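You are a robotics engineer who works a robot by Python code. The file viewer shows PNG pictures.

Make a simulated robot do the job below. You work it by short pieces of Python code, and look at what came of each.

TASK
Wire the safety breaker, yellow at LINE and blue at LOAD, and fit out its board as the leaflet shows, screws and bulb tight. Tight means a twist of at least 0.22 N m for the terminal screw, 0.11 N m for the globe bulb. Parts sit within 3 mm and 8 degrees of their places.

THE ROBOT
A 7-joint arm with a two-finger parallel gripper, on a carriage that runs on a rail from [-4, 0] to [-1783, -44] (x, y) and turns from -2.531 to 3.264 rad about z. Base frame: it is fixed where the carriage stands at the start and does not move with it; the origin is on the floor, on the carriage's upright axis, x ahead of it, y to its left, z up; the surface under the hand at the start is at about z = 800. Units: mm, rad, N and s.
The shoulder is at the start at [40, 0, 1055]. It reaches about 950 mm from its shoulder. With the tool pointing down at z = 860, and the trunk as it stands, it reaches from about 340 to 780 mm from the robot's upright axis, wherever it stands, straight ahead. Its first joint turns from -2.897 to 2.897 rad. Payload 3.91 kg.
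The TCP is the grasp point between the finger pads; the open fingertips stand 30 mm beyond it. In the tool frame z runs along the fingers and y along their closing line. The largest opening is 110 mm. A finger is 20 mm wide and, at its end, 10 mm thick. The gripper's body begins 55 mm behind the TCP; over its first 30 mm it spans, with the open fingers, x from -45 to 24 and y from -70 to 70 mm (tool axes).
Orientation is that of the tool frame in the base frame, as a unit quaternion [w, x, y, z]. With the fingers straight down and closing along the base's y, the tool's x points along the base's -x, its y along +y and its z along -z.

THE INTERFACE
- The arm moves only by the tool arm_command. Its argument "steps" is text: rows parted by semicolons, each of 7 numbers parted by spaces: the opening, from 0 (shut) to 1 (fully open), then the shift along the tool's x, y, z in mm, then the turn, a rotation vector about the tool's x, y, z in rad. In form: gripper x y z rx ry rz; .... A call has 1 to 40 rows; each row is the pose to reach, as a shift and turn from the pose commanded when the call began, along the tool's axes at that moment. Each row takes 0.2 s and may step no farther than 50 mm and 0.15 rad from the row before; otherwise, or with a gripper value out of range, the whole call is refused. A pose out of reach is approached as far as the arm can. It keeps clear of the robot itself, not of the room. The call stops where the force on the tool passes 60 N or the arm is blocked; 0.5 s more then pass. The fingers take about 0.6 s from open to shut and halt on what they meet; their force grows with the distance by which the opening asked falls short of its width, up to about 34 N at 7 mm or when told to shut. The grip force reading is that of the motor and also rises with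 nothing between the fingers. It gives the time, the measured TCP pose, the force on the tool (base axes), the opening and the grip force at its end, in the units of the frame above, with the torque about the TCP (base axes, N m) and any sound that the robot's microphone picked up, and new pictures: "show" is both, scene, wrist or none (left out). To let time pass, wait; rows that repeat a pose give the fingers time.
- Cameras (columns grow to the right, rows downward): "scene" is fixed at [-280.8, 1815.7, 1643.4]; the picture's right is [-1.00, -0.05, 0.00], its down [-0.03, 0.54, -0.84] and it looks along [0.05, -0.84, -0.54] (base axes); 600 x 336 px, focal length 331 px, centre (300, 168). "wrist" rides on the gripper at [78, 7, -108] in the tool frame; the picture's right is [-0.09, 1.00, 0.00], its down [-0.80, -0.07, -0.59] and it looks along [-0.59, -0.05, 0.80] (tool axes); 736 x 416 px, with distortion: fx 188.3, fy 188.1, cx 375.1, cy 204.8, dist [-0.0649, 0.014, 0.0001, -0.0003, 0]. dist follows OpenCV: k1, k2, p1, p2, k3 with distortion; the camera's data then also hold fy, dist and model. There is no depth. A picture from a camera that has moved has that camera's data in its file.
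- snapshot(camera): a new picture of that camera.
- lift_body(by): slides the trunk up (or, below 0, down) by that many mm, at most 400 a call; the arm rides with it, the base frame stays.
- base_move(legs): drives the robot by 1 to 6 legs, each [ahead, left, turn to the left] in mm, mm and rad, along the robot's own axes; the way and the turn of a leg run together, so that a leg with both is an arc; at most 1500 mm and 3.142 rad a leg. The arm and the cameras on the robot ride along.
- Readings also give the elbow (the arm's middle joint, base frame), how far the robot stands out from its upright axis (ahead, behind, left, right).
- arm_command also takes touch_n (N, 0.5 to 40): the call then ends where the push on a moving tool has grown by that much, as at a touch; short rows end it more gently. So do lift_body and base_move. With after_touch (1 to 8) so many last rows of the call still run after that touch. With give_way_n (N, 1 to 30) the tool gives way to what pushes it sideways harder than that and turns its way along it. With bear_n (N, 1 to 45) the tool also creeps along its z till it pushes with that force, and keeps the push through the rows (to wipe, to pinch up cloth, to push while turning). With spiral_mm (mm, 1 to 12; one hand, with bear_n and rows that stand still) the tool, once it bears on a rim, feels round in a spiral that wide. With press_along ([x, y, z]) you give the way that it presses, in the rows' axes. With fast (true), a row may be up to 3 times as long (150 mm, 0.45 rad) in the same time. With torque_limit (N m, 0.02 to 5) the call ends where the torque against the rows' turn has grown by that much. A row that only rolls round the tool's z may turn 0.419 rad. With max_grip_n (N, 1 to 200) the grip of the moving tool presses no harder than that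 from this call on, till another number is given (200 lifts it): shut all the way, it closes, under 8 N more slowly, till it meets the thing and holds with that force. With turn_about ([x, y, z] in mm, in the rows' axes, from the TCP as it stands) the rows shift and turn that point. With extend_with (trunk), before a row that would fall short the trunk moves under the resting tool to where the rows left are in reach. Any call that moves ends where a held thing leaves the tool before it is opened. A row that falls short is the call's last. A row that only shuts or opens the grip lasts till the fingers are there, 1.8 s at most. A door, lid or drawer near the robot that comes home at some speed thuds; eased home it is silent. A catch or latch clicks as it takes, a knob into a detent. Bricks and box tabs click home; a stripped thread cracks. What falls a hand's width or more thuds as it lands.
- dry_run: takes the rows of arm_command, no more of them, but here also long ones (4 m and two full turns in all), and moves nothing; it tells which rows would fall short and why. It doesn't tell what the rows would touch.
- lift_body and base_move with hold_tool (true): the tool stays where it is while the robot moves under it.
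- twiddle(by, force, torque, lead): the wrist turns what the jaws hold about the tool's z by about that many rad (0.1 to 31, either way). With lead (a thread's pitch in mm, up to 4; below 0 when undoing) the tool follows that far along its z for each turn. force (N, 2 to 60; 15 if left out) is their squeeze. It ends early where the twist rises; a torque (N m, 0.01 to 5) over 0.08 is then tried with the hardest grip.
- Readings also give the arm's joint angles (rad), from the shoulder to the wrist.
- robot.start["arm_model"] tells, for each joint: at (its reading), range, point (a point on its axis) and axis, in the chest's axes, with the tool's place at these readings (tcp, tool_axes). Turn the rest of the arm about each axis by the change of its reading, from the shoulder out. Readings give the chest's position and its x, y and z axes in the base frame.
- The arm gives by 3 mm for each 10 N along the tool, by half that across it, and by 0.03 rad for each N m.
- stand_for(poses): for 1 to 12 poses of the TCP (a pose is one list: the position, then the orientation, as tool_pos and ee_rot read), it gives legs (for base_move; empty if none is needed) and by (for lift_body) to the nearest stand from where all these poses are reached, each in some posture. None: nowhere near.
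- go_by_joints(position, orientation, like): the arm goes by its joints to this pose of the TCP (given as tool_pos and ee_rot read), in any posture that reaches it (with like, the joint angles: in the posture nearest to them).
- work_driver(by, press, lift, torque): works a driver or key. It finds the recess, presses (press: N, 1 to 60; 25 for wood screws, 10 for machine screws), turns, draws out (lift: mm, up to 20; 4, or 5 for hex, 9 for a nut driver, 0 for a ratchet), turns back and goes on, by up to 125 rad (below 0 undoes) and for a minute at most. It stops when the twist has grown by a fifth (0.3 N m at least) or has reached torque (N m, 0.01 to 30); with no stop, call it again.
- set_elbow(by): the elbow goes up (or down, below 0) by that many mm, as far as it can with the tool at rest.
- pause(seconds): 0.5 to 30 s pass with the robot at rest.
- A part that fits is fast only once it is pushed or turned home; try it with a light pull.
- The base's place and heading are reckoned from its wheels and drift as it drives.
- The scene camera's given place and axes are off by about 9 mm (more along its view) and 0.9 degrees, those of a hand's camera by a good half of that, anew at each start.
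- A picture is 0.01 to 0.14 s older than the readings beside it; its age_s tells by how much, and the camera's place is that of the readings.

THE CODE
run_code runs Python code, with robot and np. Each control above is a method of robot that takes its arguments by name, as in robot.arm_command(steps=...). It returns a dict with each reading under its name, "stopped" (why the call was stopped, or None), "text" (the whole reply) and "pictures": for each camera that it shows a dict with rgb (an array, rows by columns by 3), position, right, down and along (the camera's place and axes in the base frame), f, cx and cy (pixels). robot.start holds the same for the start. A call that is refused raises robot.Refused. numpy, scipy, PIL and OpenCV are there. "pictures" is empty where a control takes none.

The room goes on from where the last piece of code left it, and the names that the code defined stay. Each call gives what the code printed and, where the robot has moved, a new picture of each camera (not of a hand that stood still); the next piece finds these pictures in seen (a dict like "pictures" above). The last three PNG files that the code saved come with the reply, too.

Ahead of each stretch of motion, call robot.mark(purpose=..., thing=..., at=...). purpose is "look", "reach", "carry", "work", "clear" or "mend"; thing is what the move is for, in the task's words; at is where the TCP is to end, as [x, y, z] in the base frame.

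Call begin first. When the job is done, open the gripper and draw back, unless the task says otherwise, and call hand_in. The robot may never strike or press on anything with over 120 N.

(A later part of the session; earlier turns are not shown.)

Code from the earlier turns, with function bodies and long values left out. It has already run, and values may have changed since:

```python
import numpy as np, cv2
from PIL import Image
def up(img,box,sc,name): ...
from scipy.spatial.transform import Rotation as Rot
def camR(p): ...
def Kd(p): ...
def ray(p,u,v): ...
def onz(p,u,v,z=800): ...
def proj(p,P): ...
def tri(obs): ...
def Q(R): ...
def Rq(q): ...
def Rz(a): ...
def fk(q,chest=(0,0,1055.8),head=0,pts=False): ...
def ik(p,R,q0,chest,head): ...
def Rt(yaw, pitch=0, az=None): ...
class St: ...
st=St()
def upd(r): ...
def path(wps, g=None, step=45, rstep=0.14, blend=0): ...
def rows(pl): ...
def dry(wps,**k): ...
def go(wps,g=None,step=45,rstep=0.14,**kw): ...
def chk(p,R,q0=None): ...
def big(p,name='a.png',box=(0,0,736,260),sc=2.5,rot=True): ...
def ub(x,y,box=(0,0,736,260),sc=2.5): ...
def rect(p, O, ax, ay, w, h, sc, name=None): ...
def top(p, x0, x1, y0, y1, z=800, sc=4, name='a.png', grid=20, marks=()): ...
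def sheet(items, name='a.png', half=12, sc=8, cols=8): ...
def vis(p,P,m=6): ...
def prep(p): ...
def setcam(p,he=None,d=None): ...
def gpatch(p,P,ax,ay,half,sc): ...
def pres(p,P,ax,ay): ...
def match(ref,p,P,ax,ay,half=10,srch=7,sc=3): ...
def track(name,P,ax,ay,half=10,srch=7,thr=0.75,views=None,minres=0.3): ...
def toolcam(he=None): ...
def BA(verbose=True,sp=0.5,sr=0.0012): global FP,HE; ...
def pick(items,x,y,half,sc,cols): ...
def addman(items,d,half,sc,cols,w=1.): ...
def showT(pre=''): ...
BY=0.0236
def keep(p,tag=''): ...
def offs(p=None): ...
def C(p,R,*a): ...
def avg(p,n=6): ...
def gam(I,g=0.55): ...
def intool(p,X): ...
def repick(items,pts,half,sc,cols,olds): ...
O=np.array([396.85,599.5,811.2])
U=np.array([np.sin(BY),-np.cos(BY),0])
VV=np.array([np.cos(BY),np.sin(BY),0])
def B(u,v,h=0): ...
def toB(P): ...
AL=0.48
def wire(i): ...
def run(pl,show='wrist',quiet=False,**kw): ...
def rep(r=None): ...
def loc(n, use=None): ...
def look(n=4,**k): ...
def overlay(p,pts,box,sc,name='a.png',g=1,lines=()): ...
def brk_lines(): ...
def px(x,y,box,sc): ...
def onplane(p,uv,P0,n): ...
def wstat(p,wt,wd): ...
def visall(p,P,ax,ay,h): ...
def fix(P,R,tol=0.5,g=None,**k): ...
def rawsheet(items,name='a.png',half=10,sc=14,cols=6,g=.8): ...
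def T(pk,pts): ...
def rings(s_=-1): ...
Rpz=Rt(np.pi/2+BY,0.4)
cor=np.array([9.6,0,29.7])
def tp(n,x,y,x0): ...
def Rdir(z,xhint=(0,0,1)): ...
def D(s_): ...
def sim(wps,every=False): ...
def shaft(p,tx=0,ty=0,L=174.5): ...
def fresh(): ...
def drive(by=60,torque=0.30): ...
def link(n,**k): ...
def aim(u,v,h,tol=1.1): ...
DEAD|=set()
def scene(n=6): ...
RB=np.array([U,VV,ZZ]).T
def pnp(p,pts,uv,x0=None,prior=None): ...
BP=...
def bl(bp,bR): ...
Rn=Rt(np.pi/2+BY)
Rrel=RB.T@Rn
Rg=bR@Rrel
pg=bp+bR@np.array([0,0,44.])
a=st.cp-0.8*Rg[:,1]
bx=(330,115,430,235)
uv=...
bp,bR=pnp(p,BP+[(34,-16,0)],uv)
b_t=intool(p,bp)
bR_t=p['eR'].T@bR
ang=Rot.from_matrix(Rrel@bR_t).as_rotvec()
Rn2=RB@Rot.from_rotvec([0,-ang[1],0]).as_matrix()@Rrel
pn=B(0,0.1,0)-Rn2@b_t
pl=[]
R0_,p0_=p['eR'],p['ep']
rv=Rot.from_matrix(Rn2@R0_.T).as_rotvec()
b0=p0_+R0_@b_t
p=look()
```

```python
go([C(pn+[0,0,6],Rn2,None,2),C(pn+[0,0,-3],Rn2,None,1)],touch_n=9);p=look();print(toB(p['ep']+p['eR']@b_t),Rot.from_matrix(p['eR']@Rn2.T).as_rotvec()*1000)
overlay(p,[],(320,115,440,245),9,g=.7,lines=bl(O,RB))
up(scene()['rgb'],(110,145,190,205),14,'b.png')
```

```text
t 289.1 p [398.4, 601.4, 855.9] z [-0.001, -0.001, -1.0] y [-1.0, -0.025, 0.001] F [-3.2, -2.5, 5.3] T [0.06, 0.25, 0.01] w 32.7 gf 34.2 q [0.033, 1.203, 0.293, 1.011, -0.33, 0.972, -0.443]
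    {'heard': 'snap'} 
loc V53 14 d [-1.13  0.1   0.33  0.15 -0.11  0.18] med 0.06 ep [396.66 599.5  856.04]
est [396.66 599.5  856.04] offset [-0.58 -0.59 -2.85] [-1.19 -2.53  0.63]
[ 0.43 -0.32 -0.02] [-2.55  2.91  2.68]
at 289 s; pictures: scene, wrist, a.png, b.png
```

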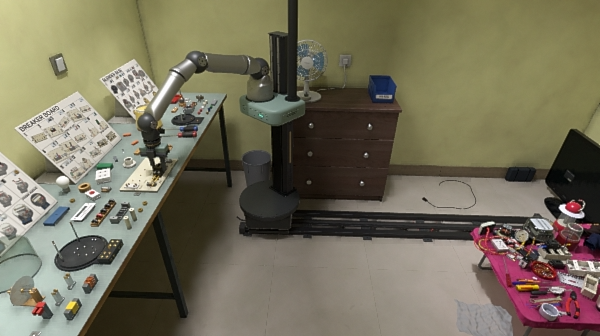

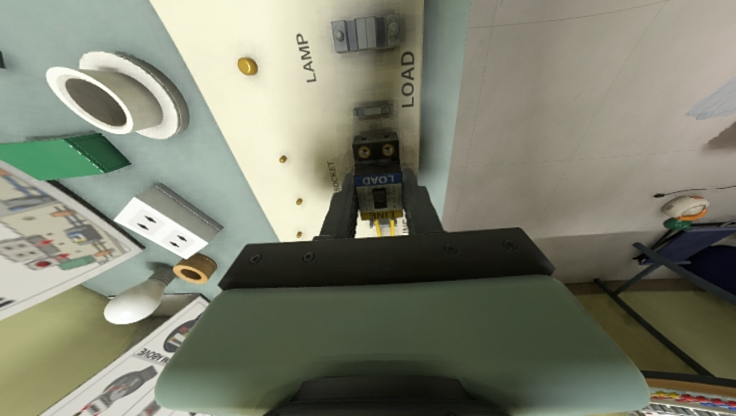

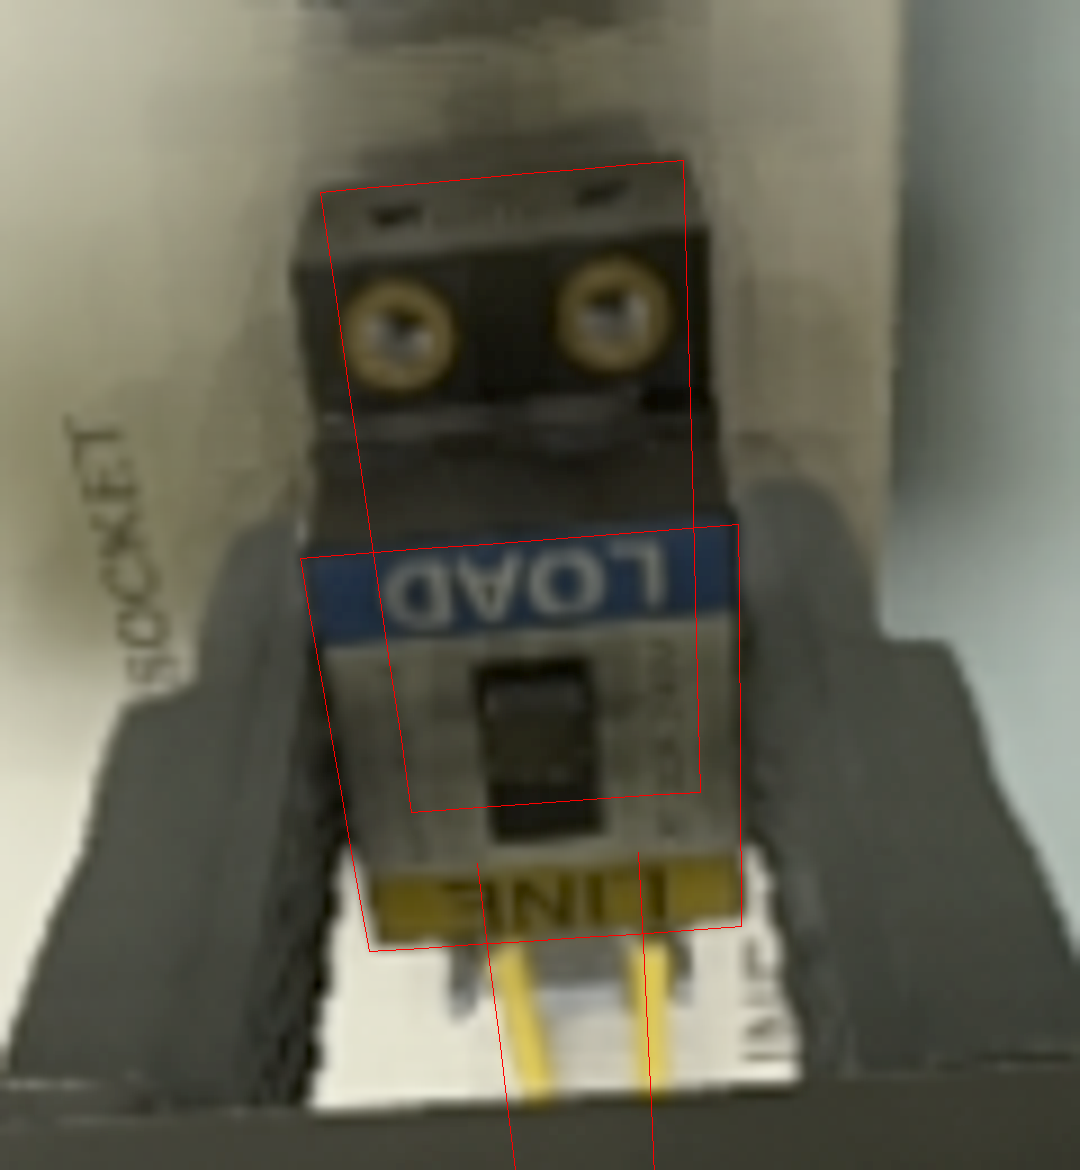

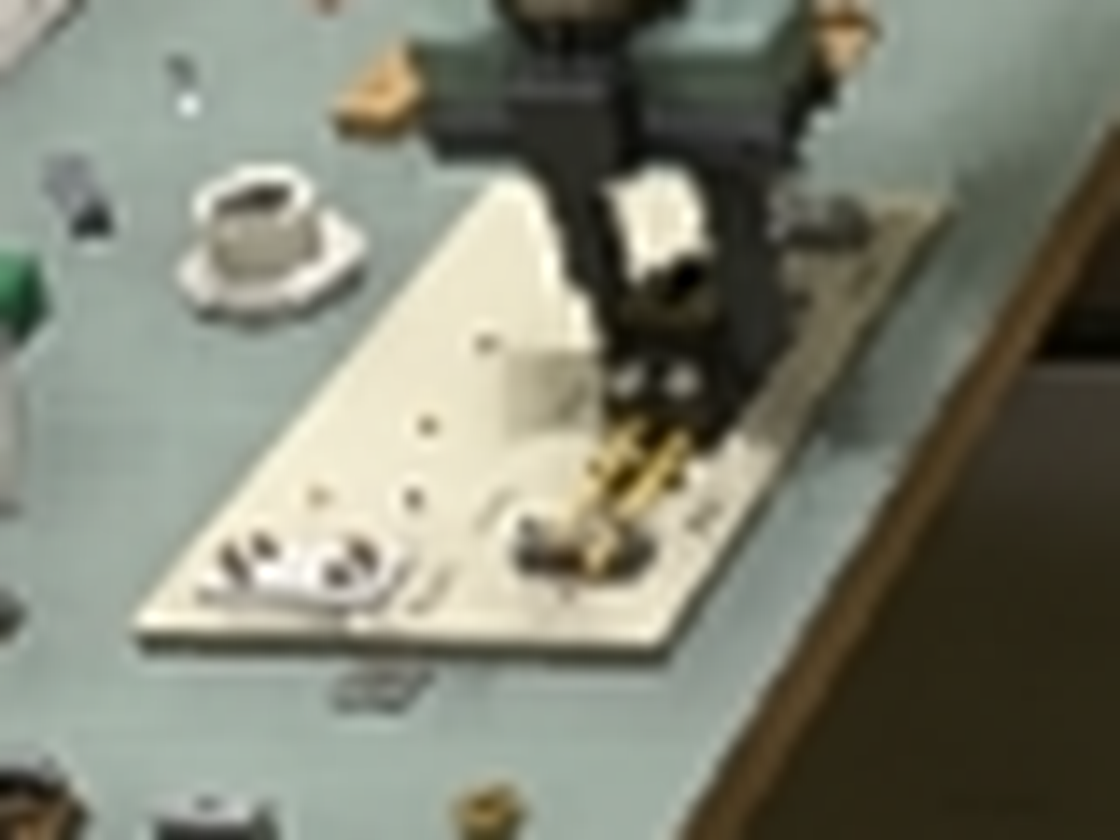

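```python
a=st.cp+[0,0,2.5]
robot.mark(purpose='mend',thing='yellow wire',at=[402,700,895])
go([(a,None,0.0),(a,None,0.42),(a+[0,5,48],None,0.42,30),((402,702,895),Rt(np.pi/2+BY,0.35),0.16)])
p=look()
top(p,365,430,615,735,z=822.5,sc=13,marks=[B(u,v,10) for u in(-109.6,-122.6) for v in(-8.5,8.5)]);gam(Image.open('a.png'),.7).save('a.png')
```

```text
t 291.2 p [402.9, 702.1, 894.6] z [-0.006, 0.342, -0.94] y [-1.0, -0.019, -0.0] F [0.0, -0.3, 0.1] T [0.01, 0.01, 0.05] w 17.7 gf 0.0 q [0.033, 1.272, 0.412, 0.801, -0.246, 0.819, -0.52]
loc V54 4 d [ 0.43 -0.1   0.32  0.02 -0.22 -0.24] med 0.15 ep [402.36 701.34 895.1 ]
est [402.36 701.34 895.1 ] offset [-0.36  0.66 -0.1 ] [-0.46  0.18  4.03]
at 291 s; pictures: scene, wrist, a.png
```

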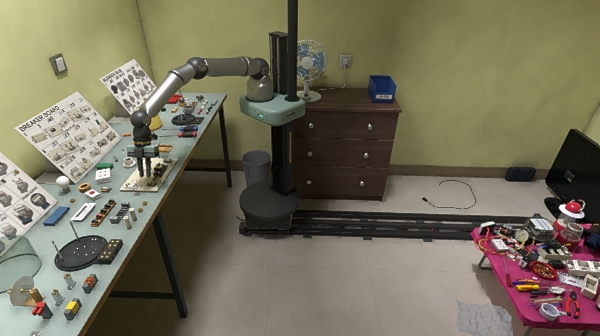

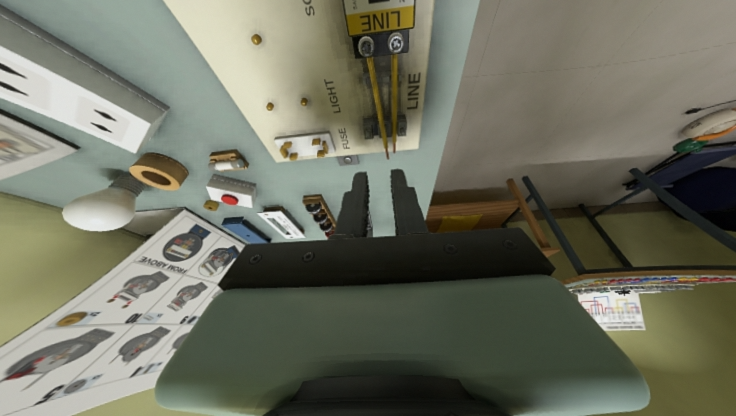

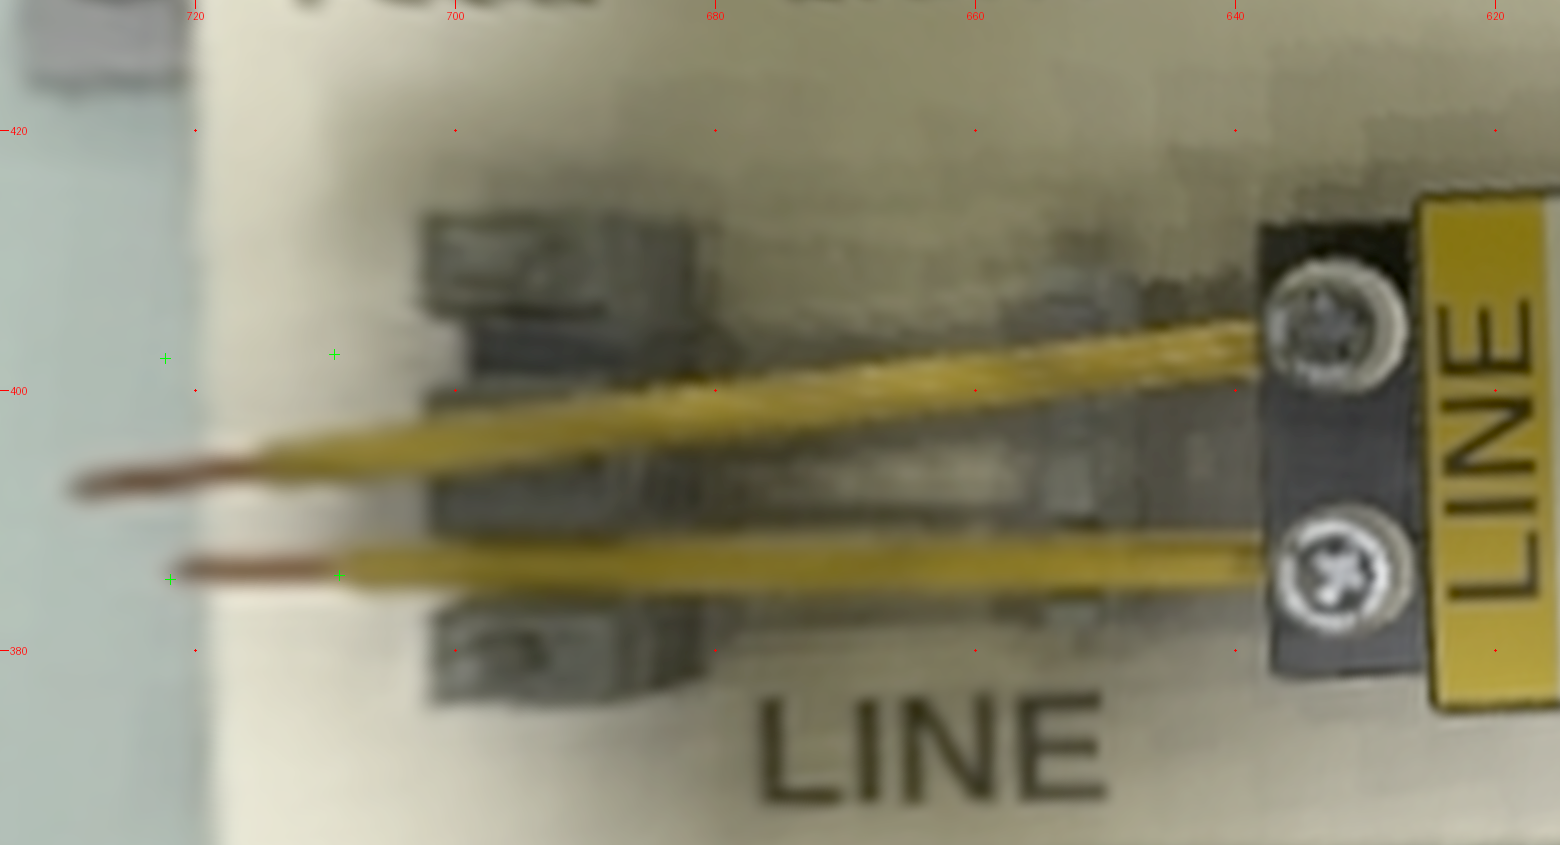

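```python
pa_=B(-112.5,8.8,13.2)-Rpz@cor
robot.mark(purpose='mend',thing='yellow wire',at=pa_.tolist())
go([C(pa_+[0,0,14],Rpz,0.29,20),C(pa_+[0,0,0.3],Rpz,0.29,5)],touch_n=4);p=look();print(toB(p['ep']+p['eR']@cor))
overlay(p,[B(-112.5,v,10.15) for v in(-8.5,8.5)],(330,110,440,210),11,g=.6)
```

```text
t 293.2 p [404.9, 710.4, 855.3] z [-0.004, 0.389, -0.921] y [-1.0, -0.025, -0.006] F [0.7, -0.3, 0.6] T [-0.01, 0.0, -0.01] w 31.8 gf 0.0 q [0.031, 1.356, 0.426, 0.757, -0.243, 0.74, -0.559]
loc V55 4 d [-0.54  0.34  0.42  0.14  0.    0.01] med 0.07 ep [404.09 710.68 855.22]
est [404.09 710.68 855.22] offset [-1.39 -0.57  0.92] [-1.57  5.98  2.2 ]
[-113.73   10.04   12.48]
at 293 s; pictures: scene, wrist, a.png
```

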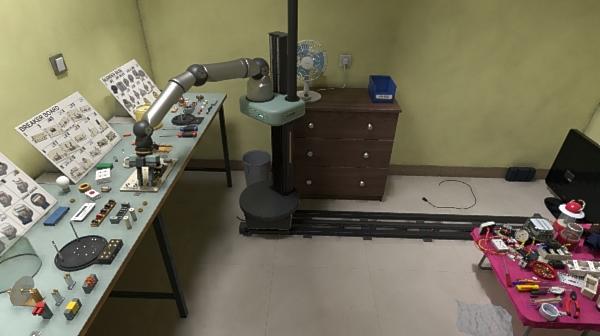

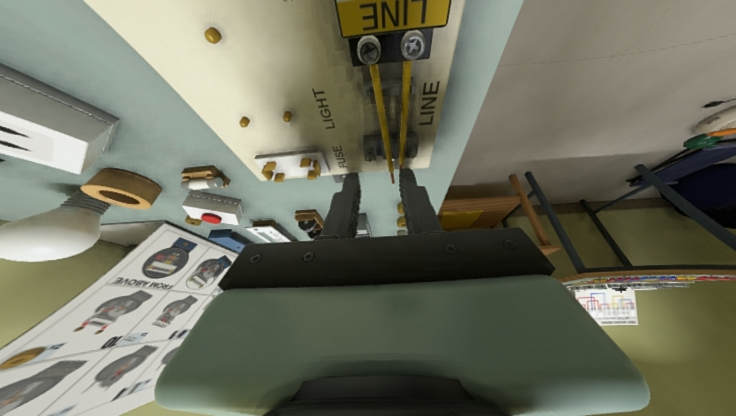

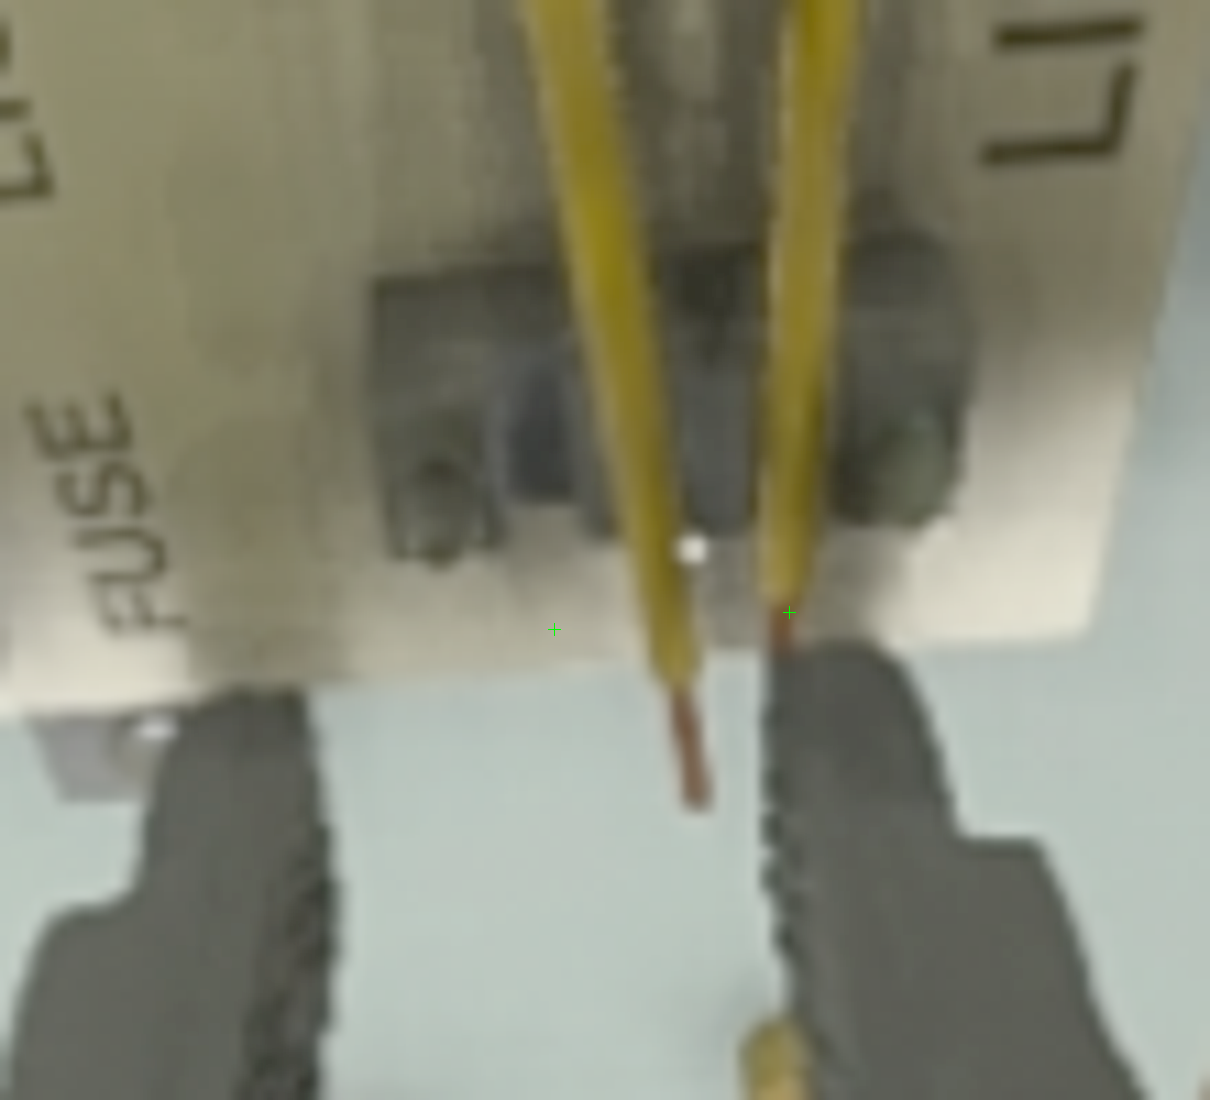

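```python
a=st.cp+[0,0,0.4]
go([(a,None,w/110) for w in(26,21,17,13,9.5,6,6,6)]);p=look()
overlay(p,[B(-112.5,v,10.15) for v in(-8.5,8.5)],(330,30,440,210),7,g=.6)
top(p,365,430,615,735,z=821.8,sc=13,name='b.png',marks=[B(u,v,10) for u in(-109.6,-122.6) for v in(-8.5,8.5)]);gam(Image.open('b.png'),.7).save('b.png')
```

```text
t 295.4 p [404.2, 711.5, 856.3] z [-0.011, 0.391, -0.92] y [-1.0, -0.026, 0.0] F [0.5, -0.3, 0.0] T [0.01, -0.03, -0.02] w 6.2 gf 0.3 q [0.033, 1.36, 0.429, 0.747, -0.239, 0.747, -0.562]
    {'mean force': [0.0, 0.1, 0.02]} 
loc V56 4 d [ 0.1  -0.23 -0.07  0.05 -0.12  0.38] med 0.1 ep [404.23 711.   856.17]
est [404.23 711.   856.17] offset [-1.53 -0.89  0.38] [-1.4  -0.4   0.52]
at 295 s; pictures: scene, wrist, a.png, b.png
```

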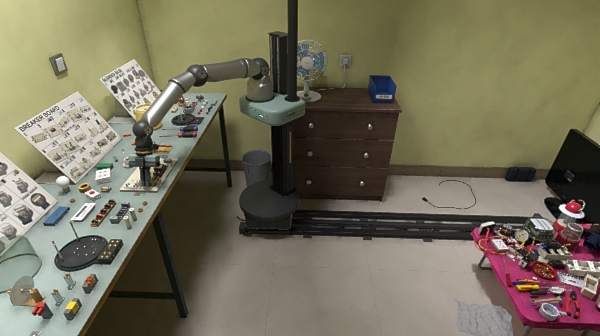

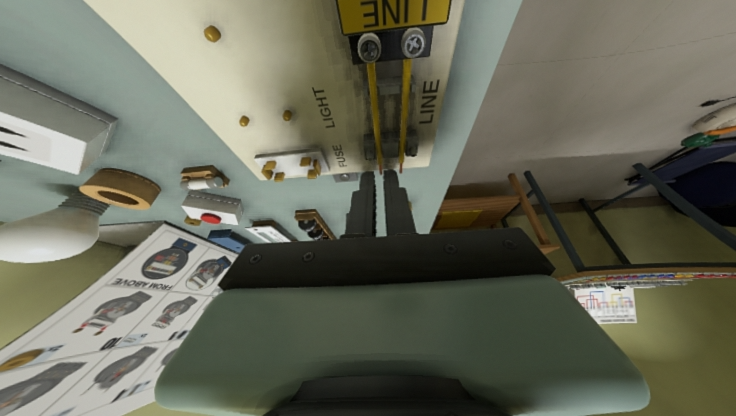

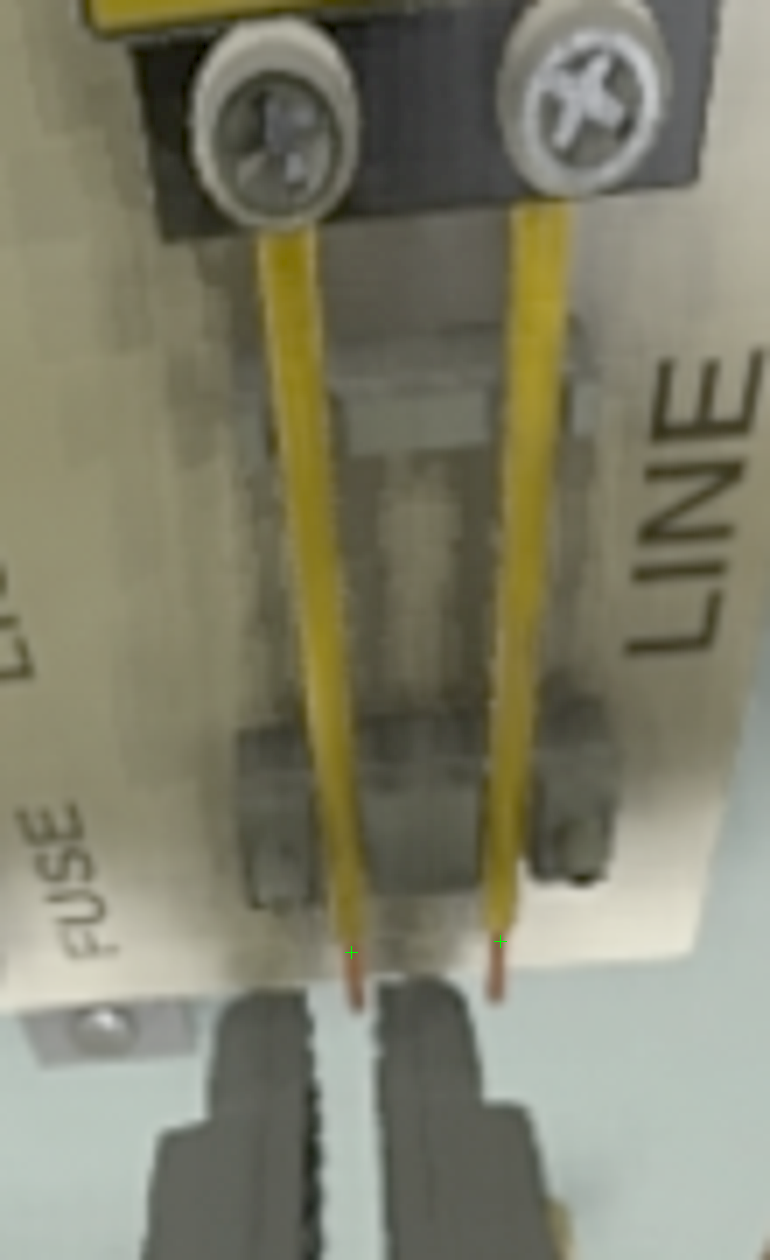

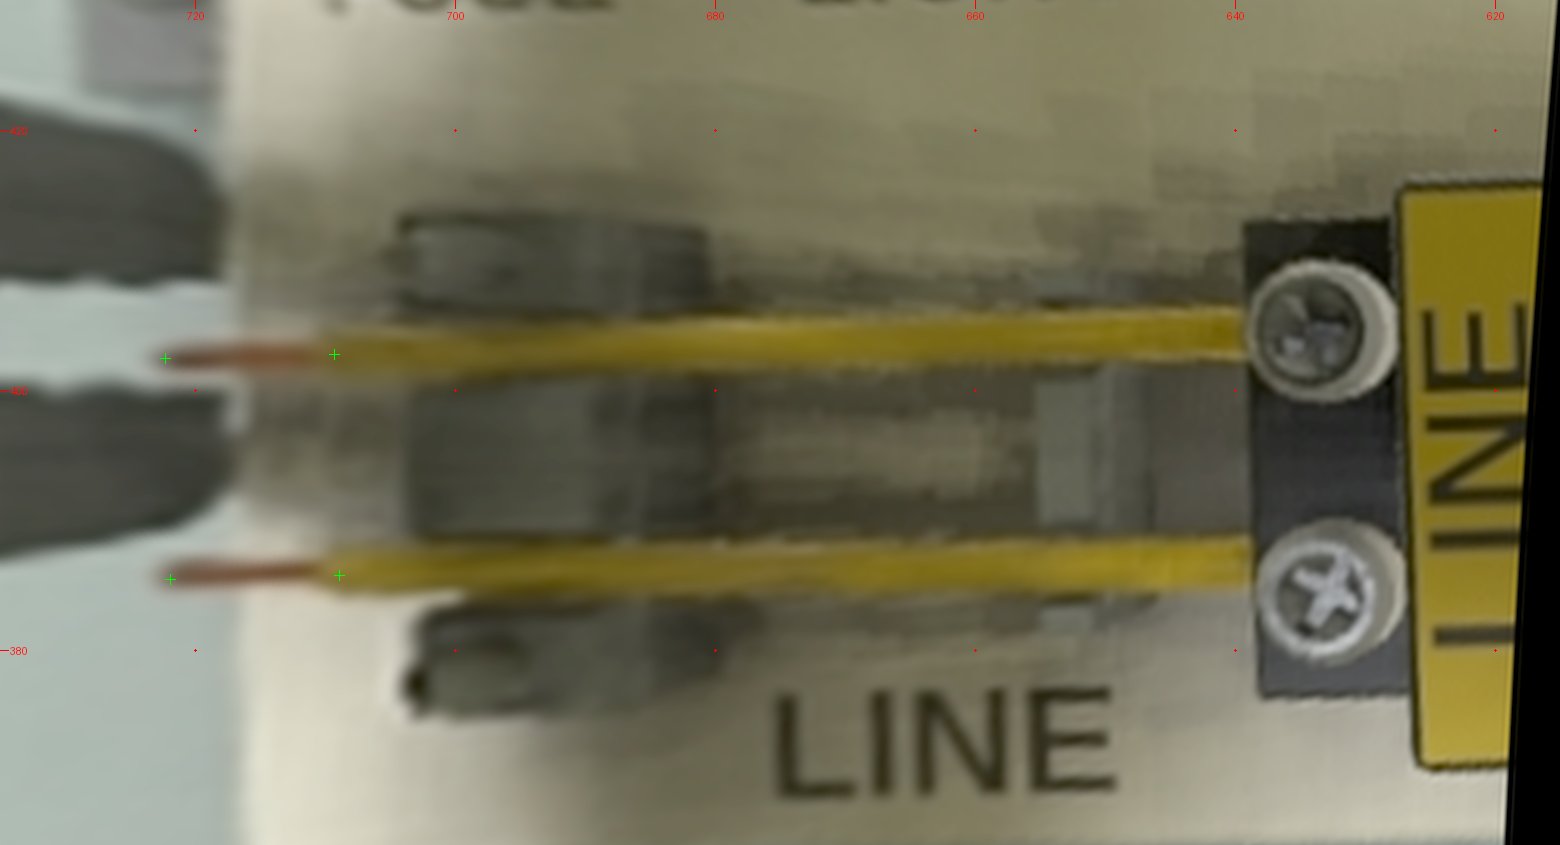

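```python
wc_t=np.array([10,0,30])+Rt(np.pi/2,AL).T@np.array([0,-3,3.8]);print(wc_t)
c,yw=wire(2);Rw=Rt(yw,AL);pw=c-Rw@wc_t;print(pw)
robot.mark(purpose='clear',thing='yellow wire',at=(st.p+[0,0,55]).tolist())
a=st.cp.copy();go([(a+[0,0,15],None,6/110,15),(a+[10,-15,62],None,0.14)],show=None,quiet=True)
robot.mark(purpose='reach',thing='blue wire',at=pw.tolist())
go([((470,520,925),Rw,0.14),(pw+[-3,10,55],Rw,0.14),(pw+[-2,0,14],Rw,0.14,25)])
p=look()
go([C(pw,Rw,0.14,8)]);p=look();print(pw-p['ep'])
overlay(p,[c+np.array([np.cos(yw),np.sin(yw),0])*t for t in(-50,-37,0,37)],(300,80,460,220),8)
```

```text
[10.91 -0.   25.24]
[510.01 369.99 842.73]
t 299.1 p [508.1, 371.3, 856.7] z [-0.012, 0.465, -0.885] y [-1.0, -0.022, 0.002] F [-0.4, 1.0, -0.6] T [0.01, -0.04, 0.0] w 15.2 gf 0.0 q [0.878, 1.059, 0.646, 1.677, -0.264, 0.361, -1.031]
loc V57 18 d [-0.14  0.16  0.74  0.59 -0.3  -0.31] med 0.25 ep [507.8  370.88 857.32]
est [507.8  370.88 857.32] offset [ 0.22 -0.88 -0.59] [-4.26 -1.87  1.22]
t 299.8 p [510.8, 370.6, 843.5] z [-0.01, 0.464, -0.886] y [-1.0, -0.021, 0.001] F [0.4, 0.5, -0.4] T [0.04, -0.01, -0.04] w 15.2 gf 0.1 q [0.874, 1.091, 0.635, 1.66, -0.272, 0.351, -1.042]
loc V58 16 d [-0.03 -0.33  0.4   0.41 -0.82  0.51] med 0.26 ep [510.56 369.67 842.87]
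est [510.56 369.67 842.87] offset [-0.33 -0.56 -0.73] [-6.46 -3.5   2.51]
[-0.54  0.32 -0.14]
at 300 s; pictures: scene, wrist, a.png
```

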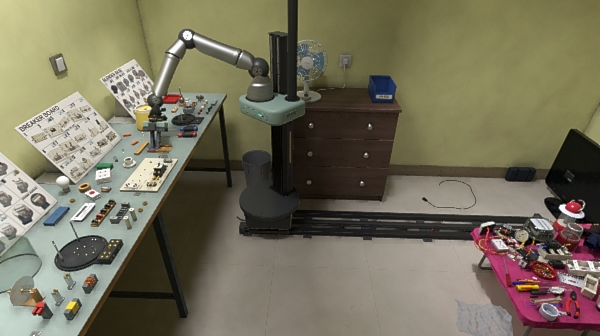

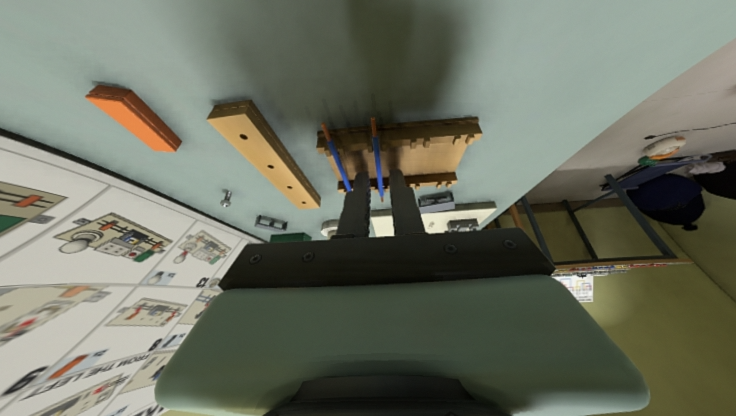

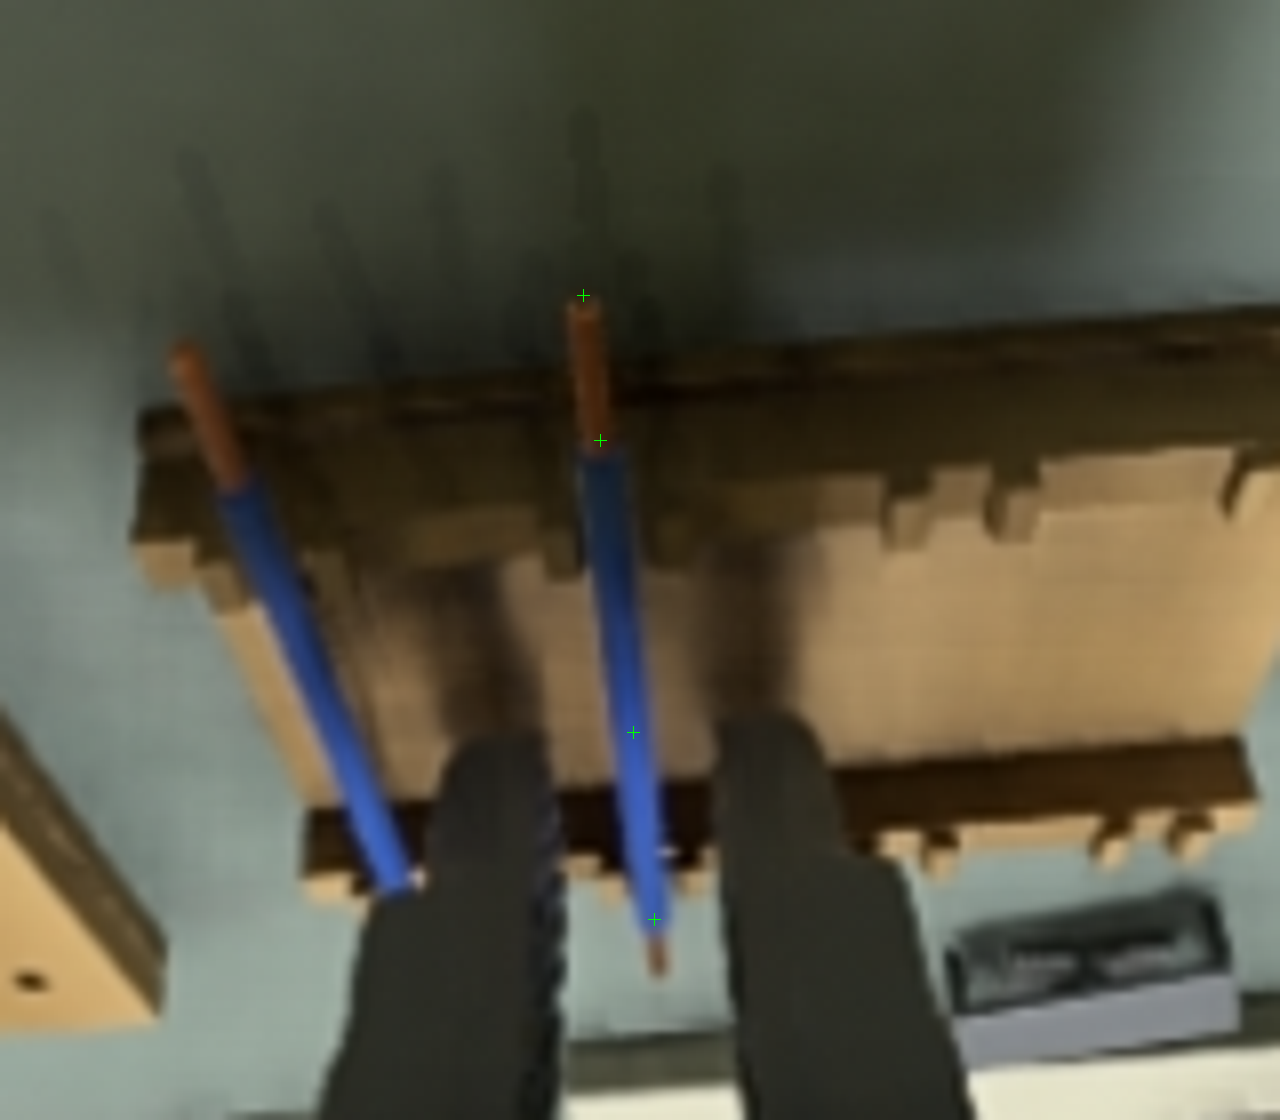

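```python
DEAD|={'w2a','w2b'}
def grab_wire(c,yw):
    go([(st.cp,None,0.0)]);G=look()
    wt=intool(G,c+[0,0,0.5]);wt[1]=0;wd=G['eR'].T@np.array([np.cos(yw),np.sin(yw),0]);wd[1]=0
    return wt,wd,Rt(np.pi/2+BY,np.arctan2(wd[2],-wd[0]))
wt,wd,Rl=grab_wire(c,yw);ps=B(85.9,8.5,10.15)-Rl@wt;print(wt,ps)
robot.mark(purpose='carry',thing='blue wire',at=ps.tolist())
go([(st.cp+[0,0,15],None,None,15),(st.cp+[-10,15,48],None),(ps+[10,-10,42],Rl),(ps+[0,0,13],Rl,None,20)])
p=look();cw,dw=wstat(p,wt,wd)
GL=lambda s_:[[B(s_*34,v,8),B(s_*102,v,8)] for v in(-11.3,-5.7,5.7,11.3)]
overlay(p,[cw+dw*t for t in(-50,-37,0,37,50)],(320,95,440,225),9,lines=brk_lines()+GL(1),g=.7)
```

```text
t 300.4 p [510.6, 371.0, 843.7] z [-0.008, 0.455, -0.89] y [-1.0, -0.019, -0.0] F [-0.2, -0.8, 0.2] T [-0.04, -0.06, 0.01] w 2.2 gf 33.7 q [0.866, 1.086, 0.628, 1.658, -0.272, 0.354, -1.035]
    {'mean force': [-0.23, 0.1, -0.03]} 
loc V59 16 d [ 0.1   0.01 -0.03 -0.01  0.07  1.35] med 0.24 ep [510.29 369.9  843.09]
est [510.29 369.9  843.09] offset [-0.06 -0.79 -0.96] [ 2.3  -2.78  2.59]
[10.59  0.   25.24] [407.42 511.75 849.09]
t 302.5 p [408.4, 514.0, 862.1] z [-0.007, 0.456, -0.89] y [-1.0, -0.019, -0.002] F [-0.2, 0.0, -0.3] T [0.02, -0.02, -0.02] w 2.2 gf 34.3 q [0.464, 1.002, 0.511, 1.669, -0.208, 0.239, -0.744]
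loc V60 29 d [-0.63 -0.5  -0.27 -1.39 -0.67  0.41] med 0.35 ep [407.69 512.29 861.59]
est [407.69 512.29 861.59] offset [-0.27 -0.54  0.5 ] [0.09 2.26 3.01]
wire c [85.37  8.85 22.65] ends [35.37  9.   22.64] [135.37   8.7   22.66]
at 302 s; pictures: scene, wrist, a.png
```

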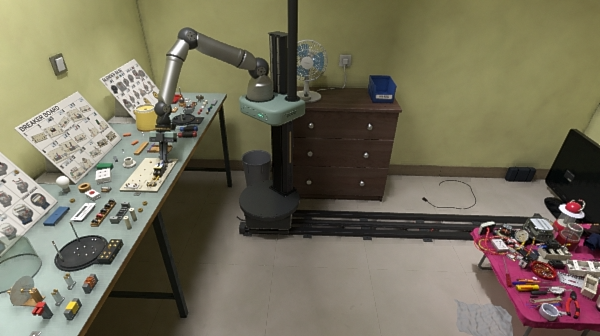

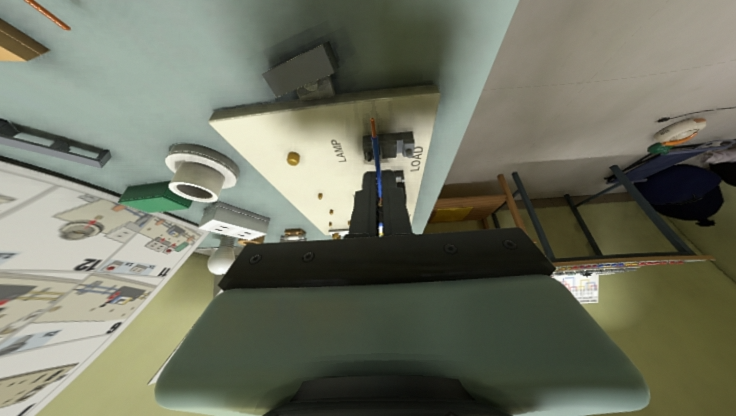

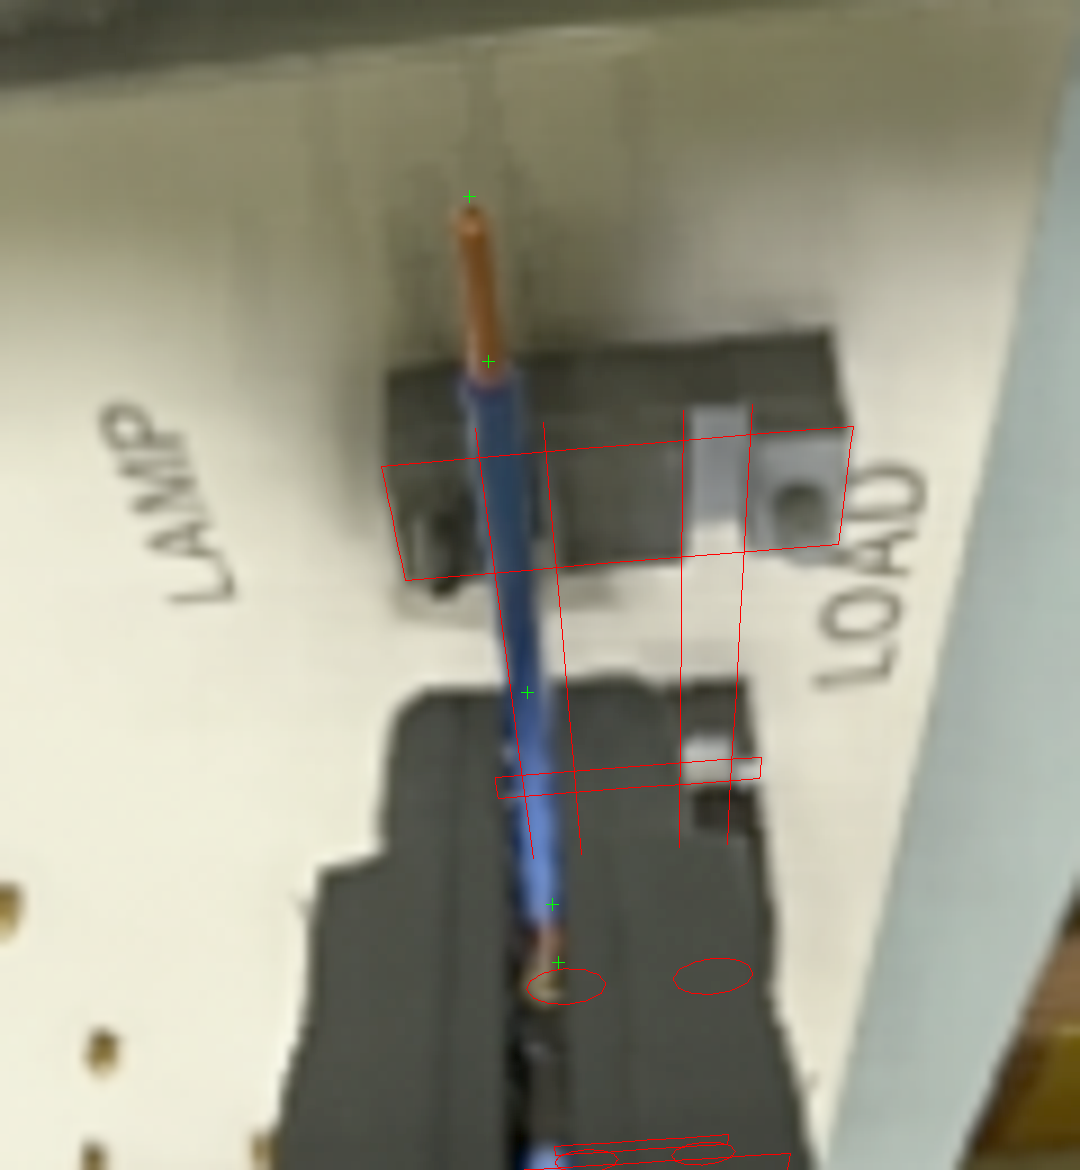

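```python
tgt=st.cp+np.array([0,0,-12.5])-0.3*VV+0.4*U
robot.mark(purpose='carry',thing='blue wire',at=tgt.tolist())
r=go([(tgt,None,None,6)],touch_n=4)
p=look();cw,dw=wstat(p,wt,wd)
overlay(p,[],(200,0,560,330),3.5,'a.png',0.7,lines=GL(1)+[[cw-dw*50,cw+dw*50]])
```

```text
t 303.6 p [406.5, 513.2, 848.6] z [-0.007, 0.456, -0.89] y [-1.0, -0.019, -0.002] F [0.6, 0.7, -0.8] T [-0.01, 0.0, 0.01] w 2.2 gf 34.0 q [0.459, 1.028, 0.504, 1.662, -0.213, 0.223, -0.747]
loc V61 27 d [-0.2  -0.14  0.33 -0.09 -1.89  1.5 ] med 0.35 ep [407.48 512.57 848.55]
est [407.48 512.57 848.55] offset [-0.34 -1.23  1.05] [-0.42  2.77  3.1 ]
wire c [85.07  8.66  9.6 ] ends [35.07  8.81  9.62] [135.07   8.5    9.58]
at 304 s; pictures: scene, wrist, a.png
```

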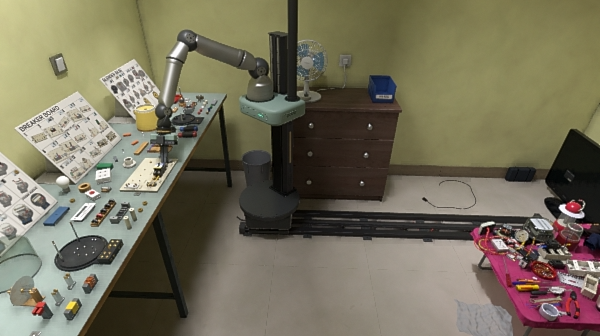

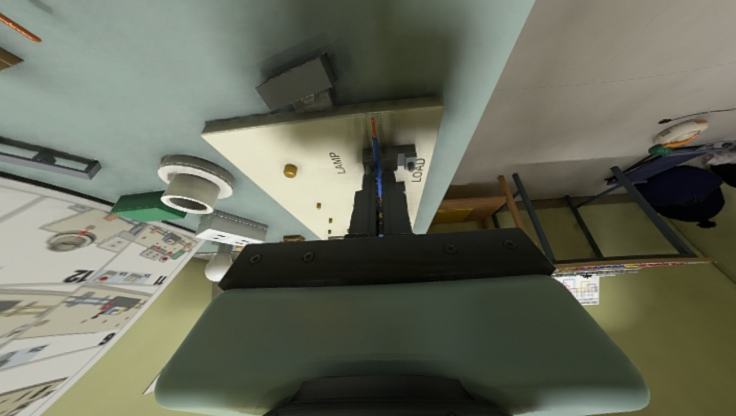

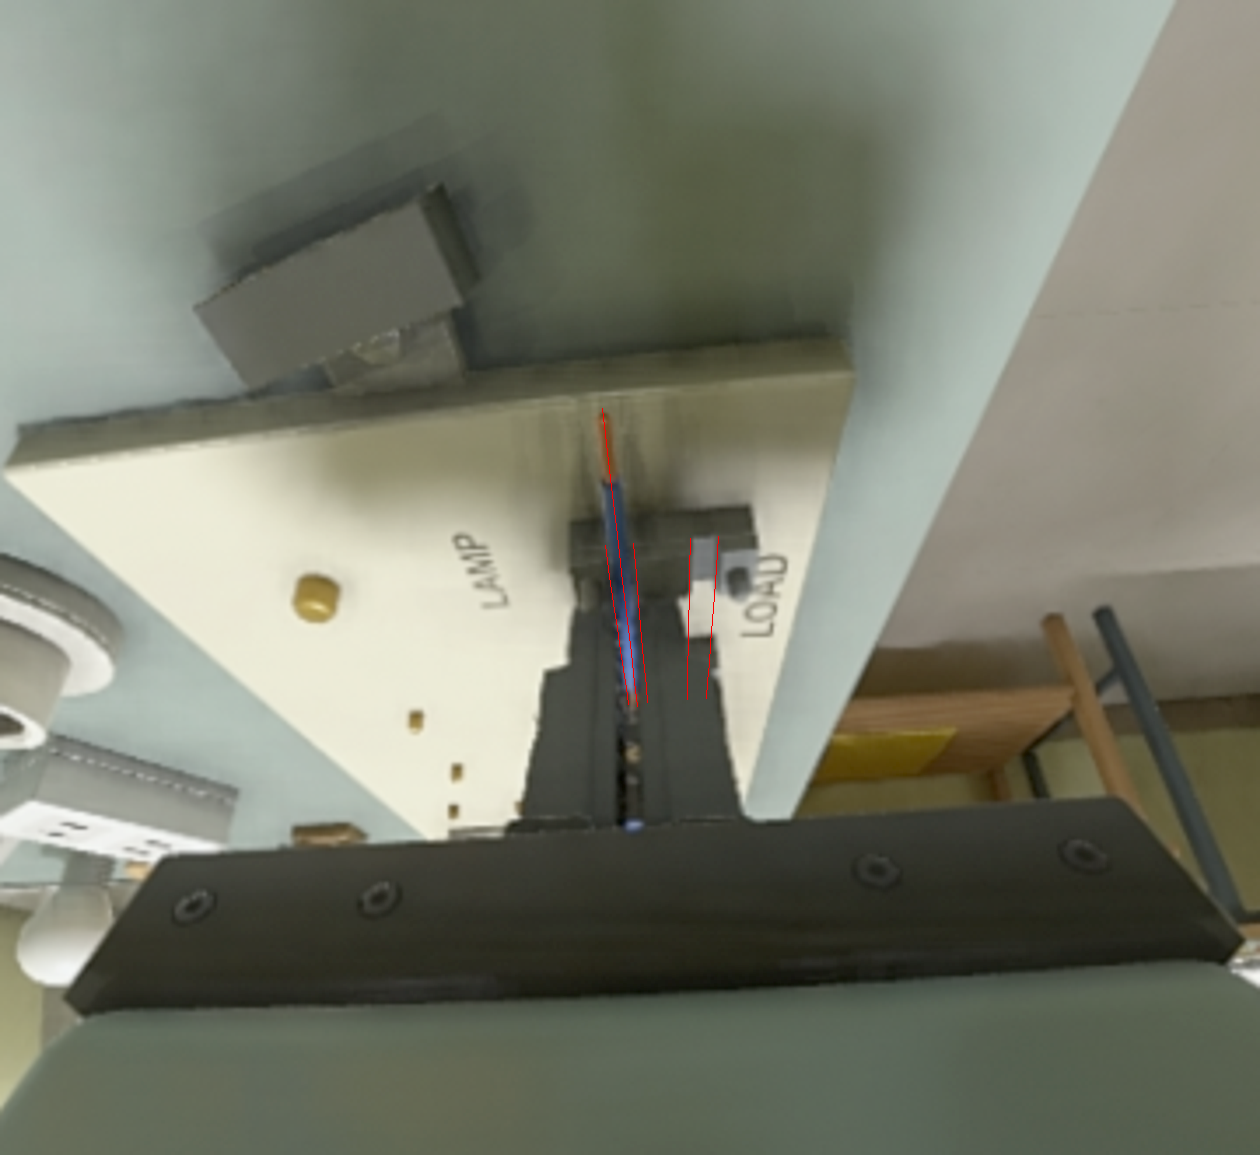

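```python
tgt=st.cp-13.5*U+np.array([0,0,0.5])
robot.mark(purpose='work',thing='blue wire',at=tgt.tolist())
r=go([(st.cp-1*U+np.array([0,0,0.5]),None,None,3),(tgt,None,None,3)],touch_n=6)
p=look();cw,dw=wstat(p,wt,wd);print(r['stopped'])
overlay(p,[],(200,0,560,330),3.5,'a.png',0.7,lines=GL(1)+[[cw-dw*50,cw+dw*50]])
```

```text
t 305.1 p [406.5, 525.9, 849.3] z [-0.007, 0.456, -0.89] y [-1.0, -0.019, -0.002] F [0.0, -0.1, -0.3] T [0.0, -0.01, 0.0] w 2.2 gf 33.7 q [0.431, 1.038, 0.497, 1.625, -0.209, 0.239, -0.735]
loc V62 24 d [-0.32 -0.07 -0.42 -0.36 -1.02  1.13] med 0.37 ep [407.16 525.29 848.59]
est [407.16 525.29 848.59] offset [-0.35 -0.46  1.51] [-0.05  2.05  2.72]
wire c [72.35  8.62  9.64] ends [22.35  8.76  9.64] [122.35   8.49   9.64]
None
at 305 s; pictures: scene, wrist, a.png
```

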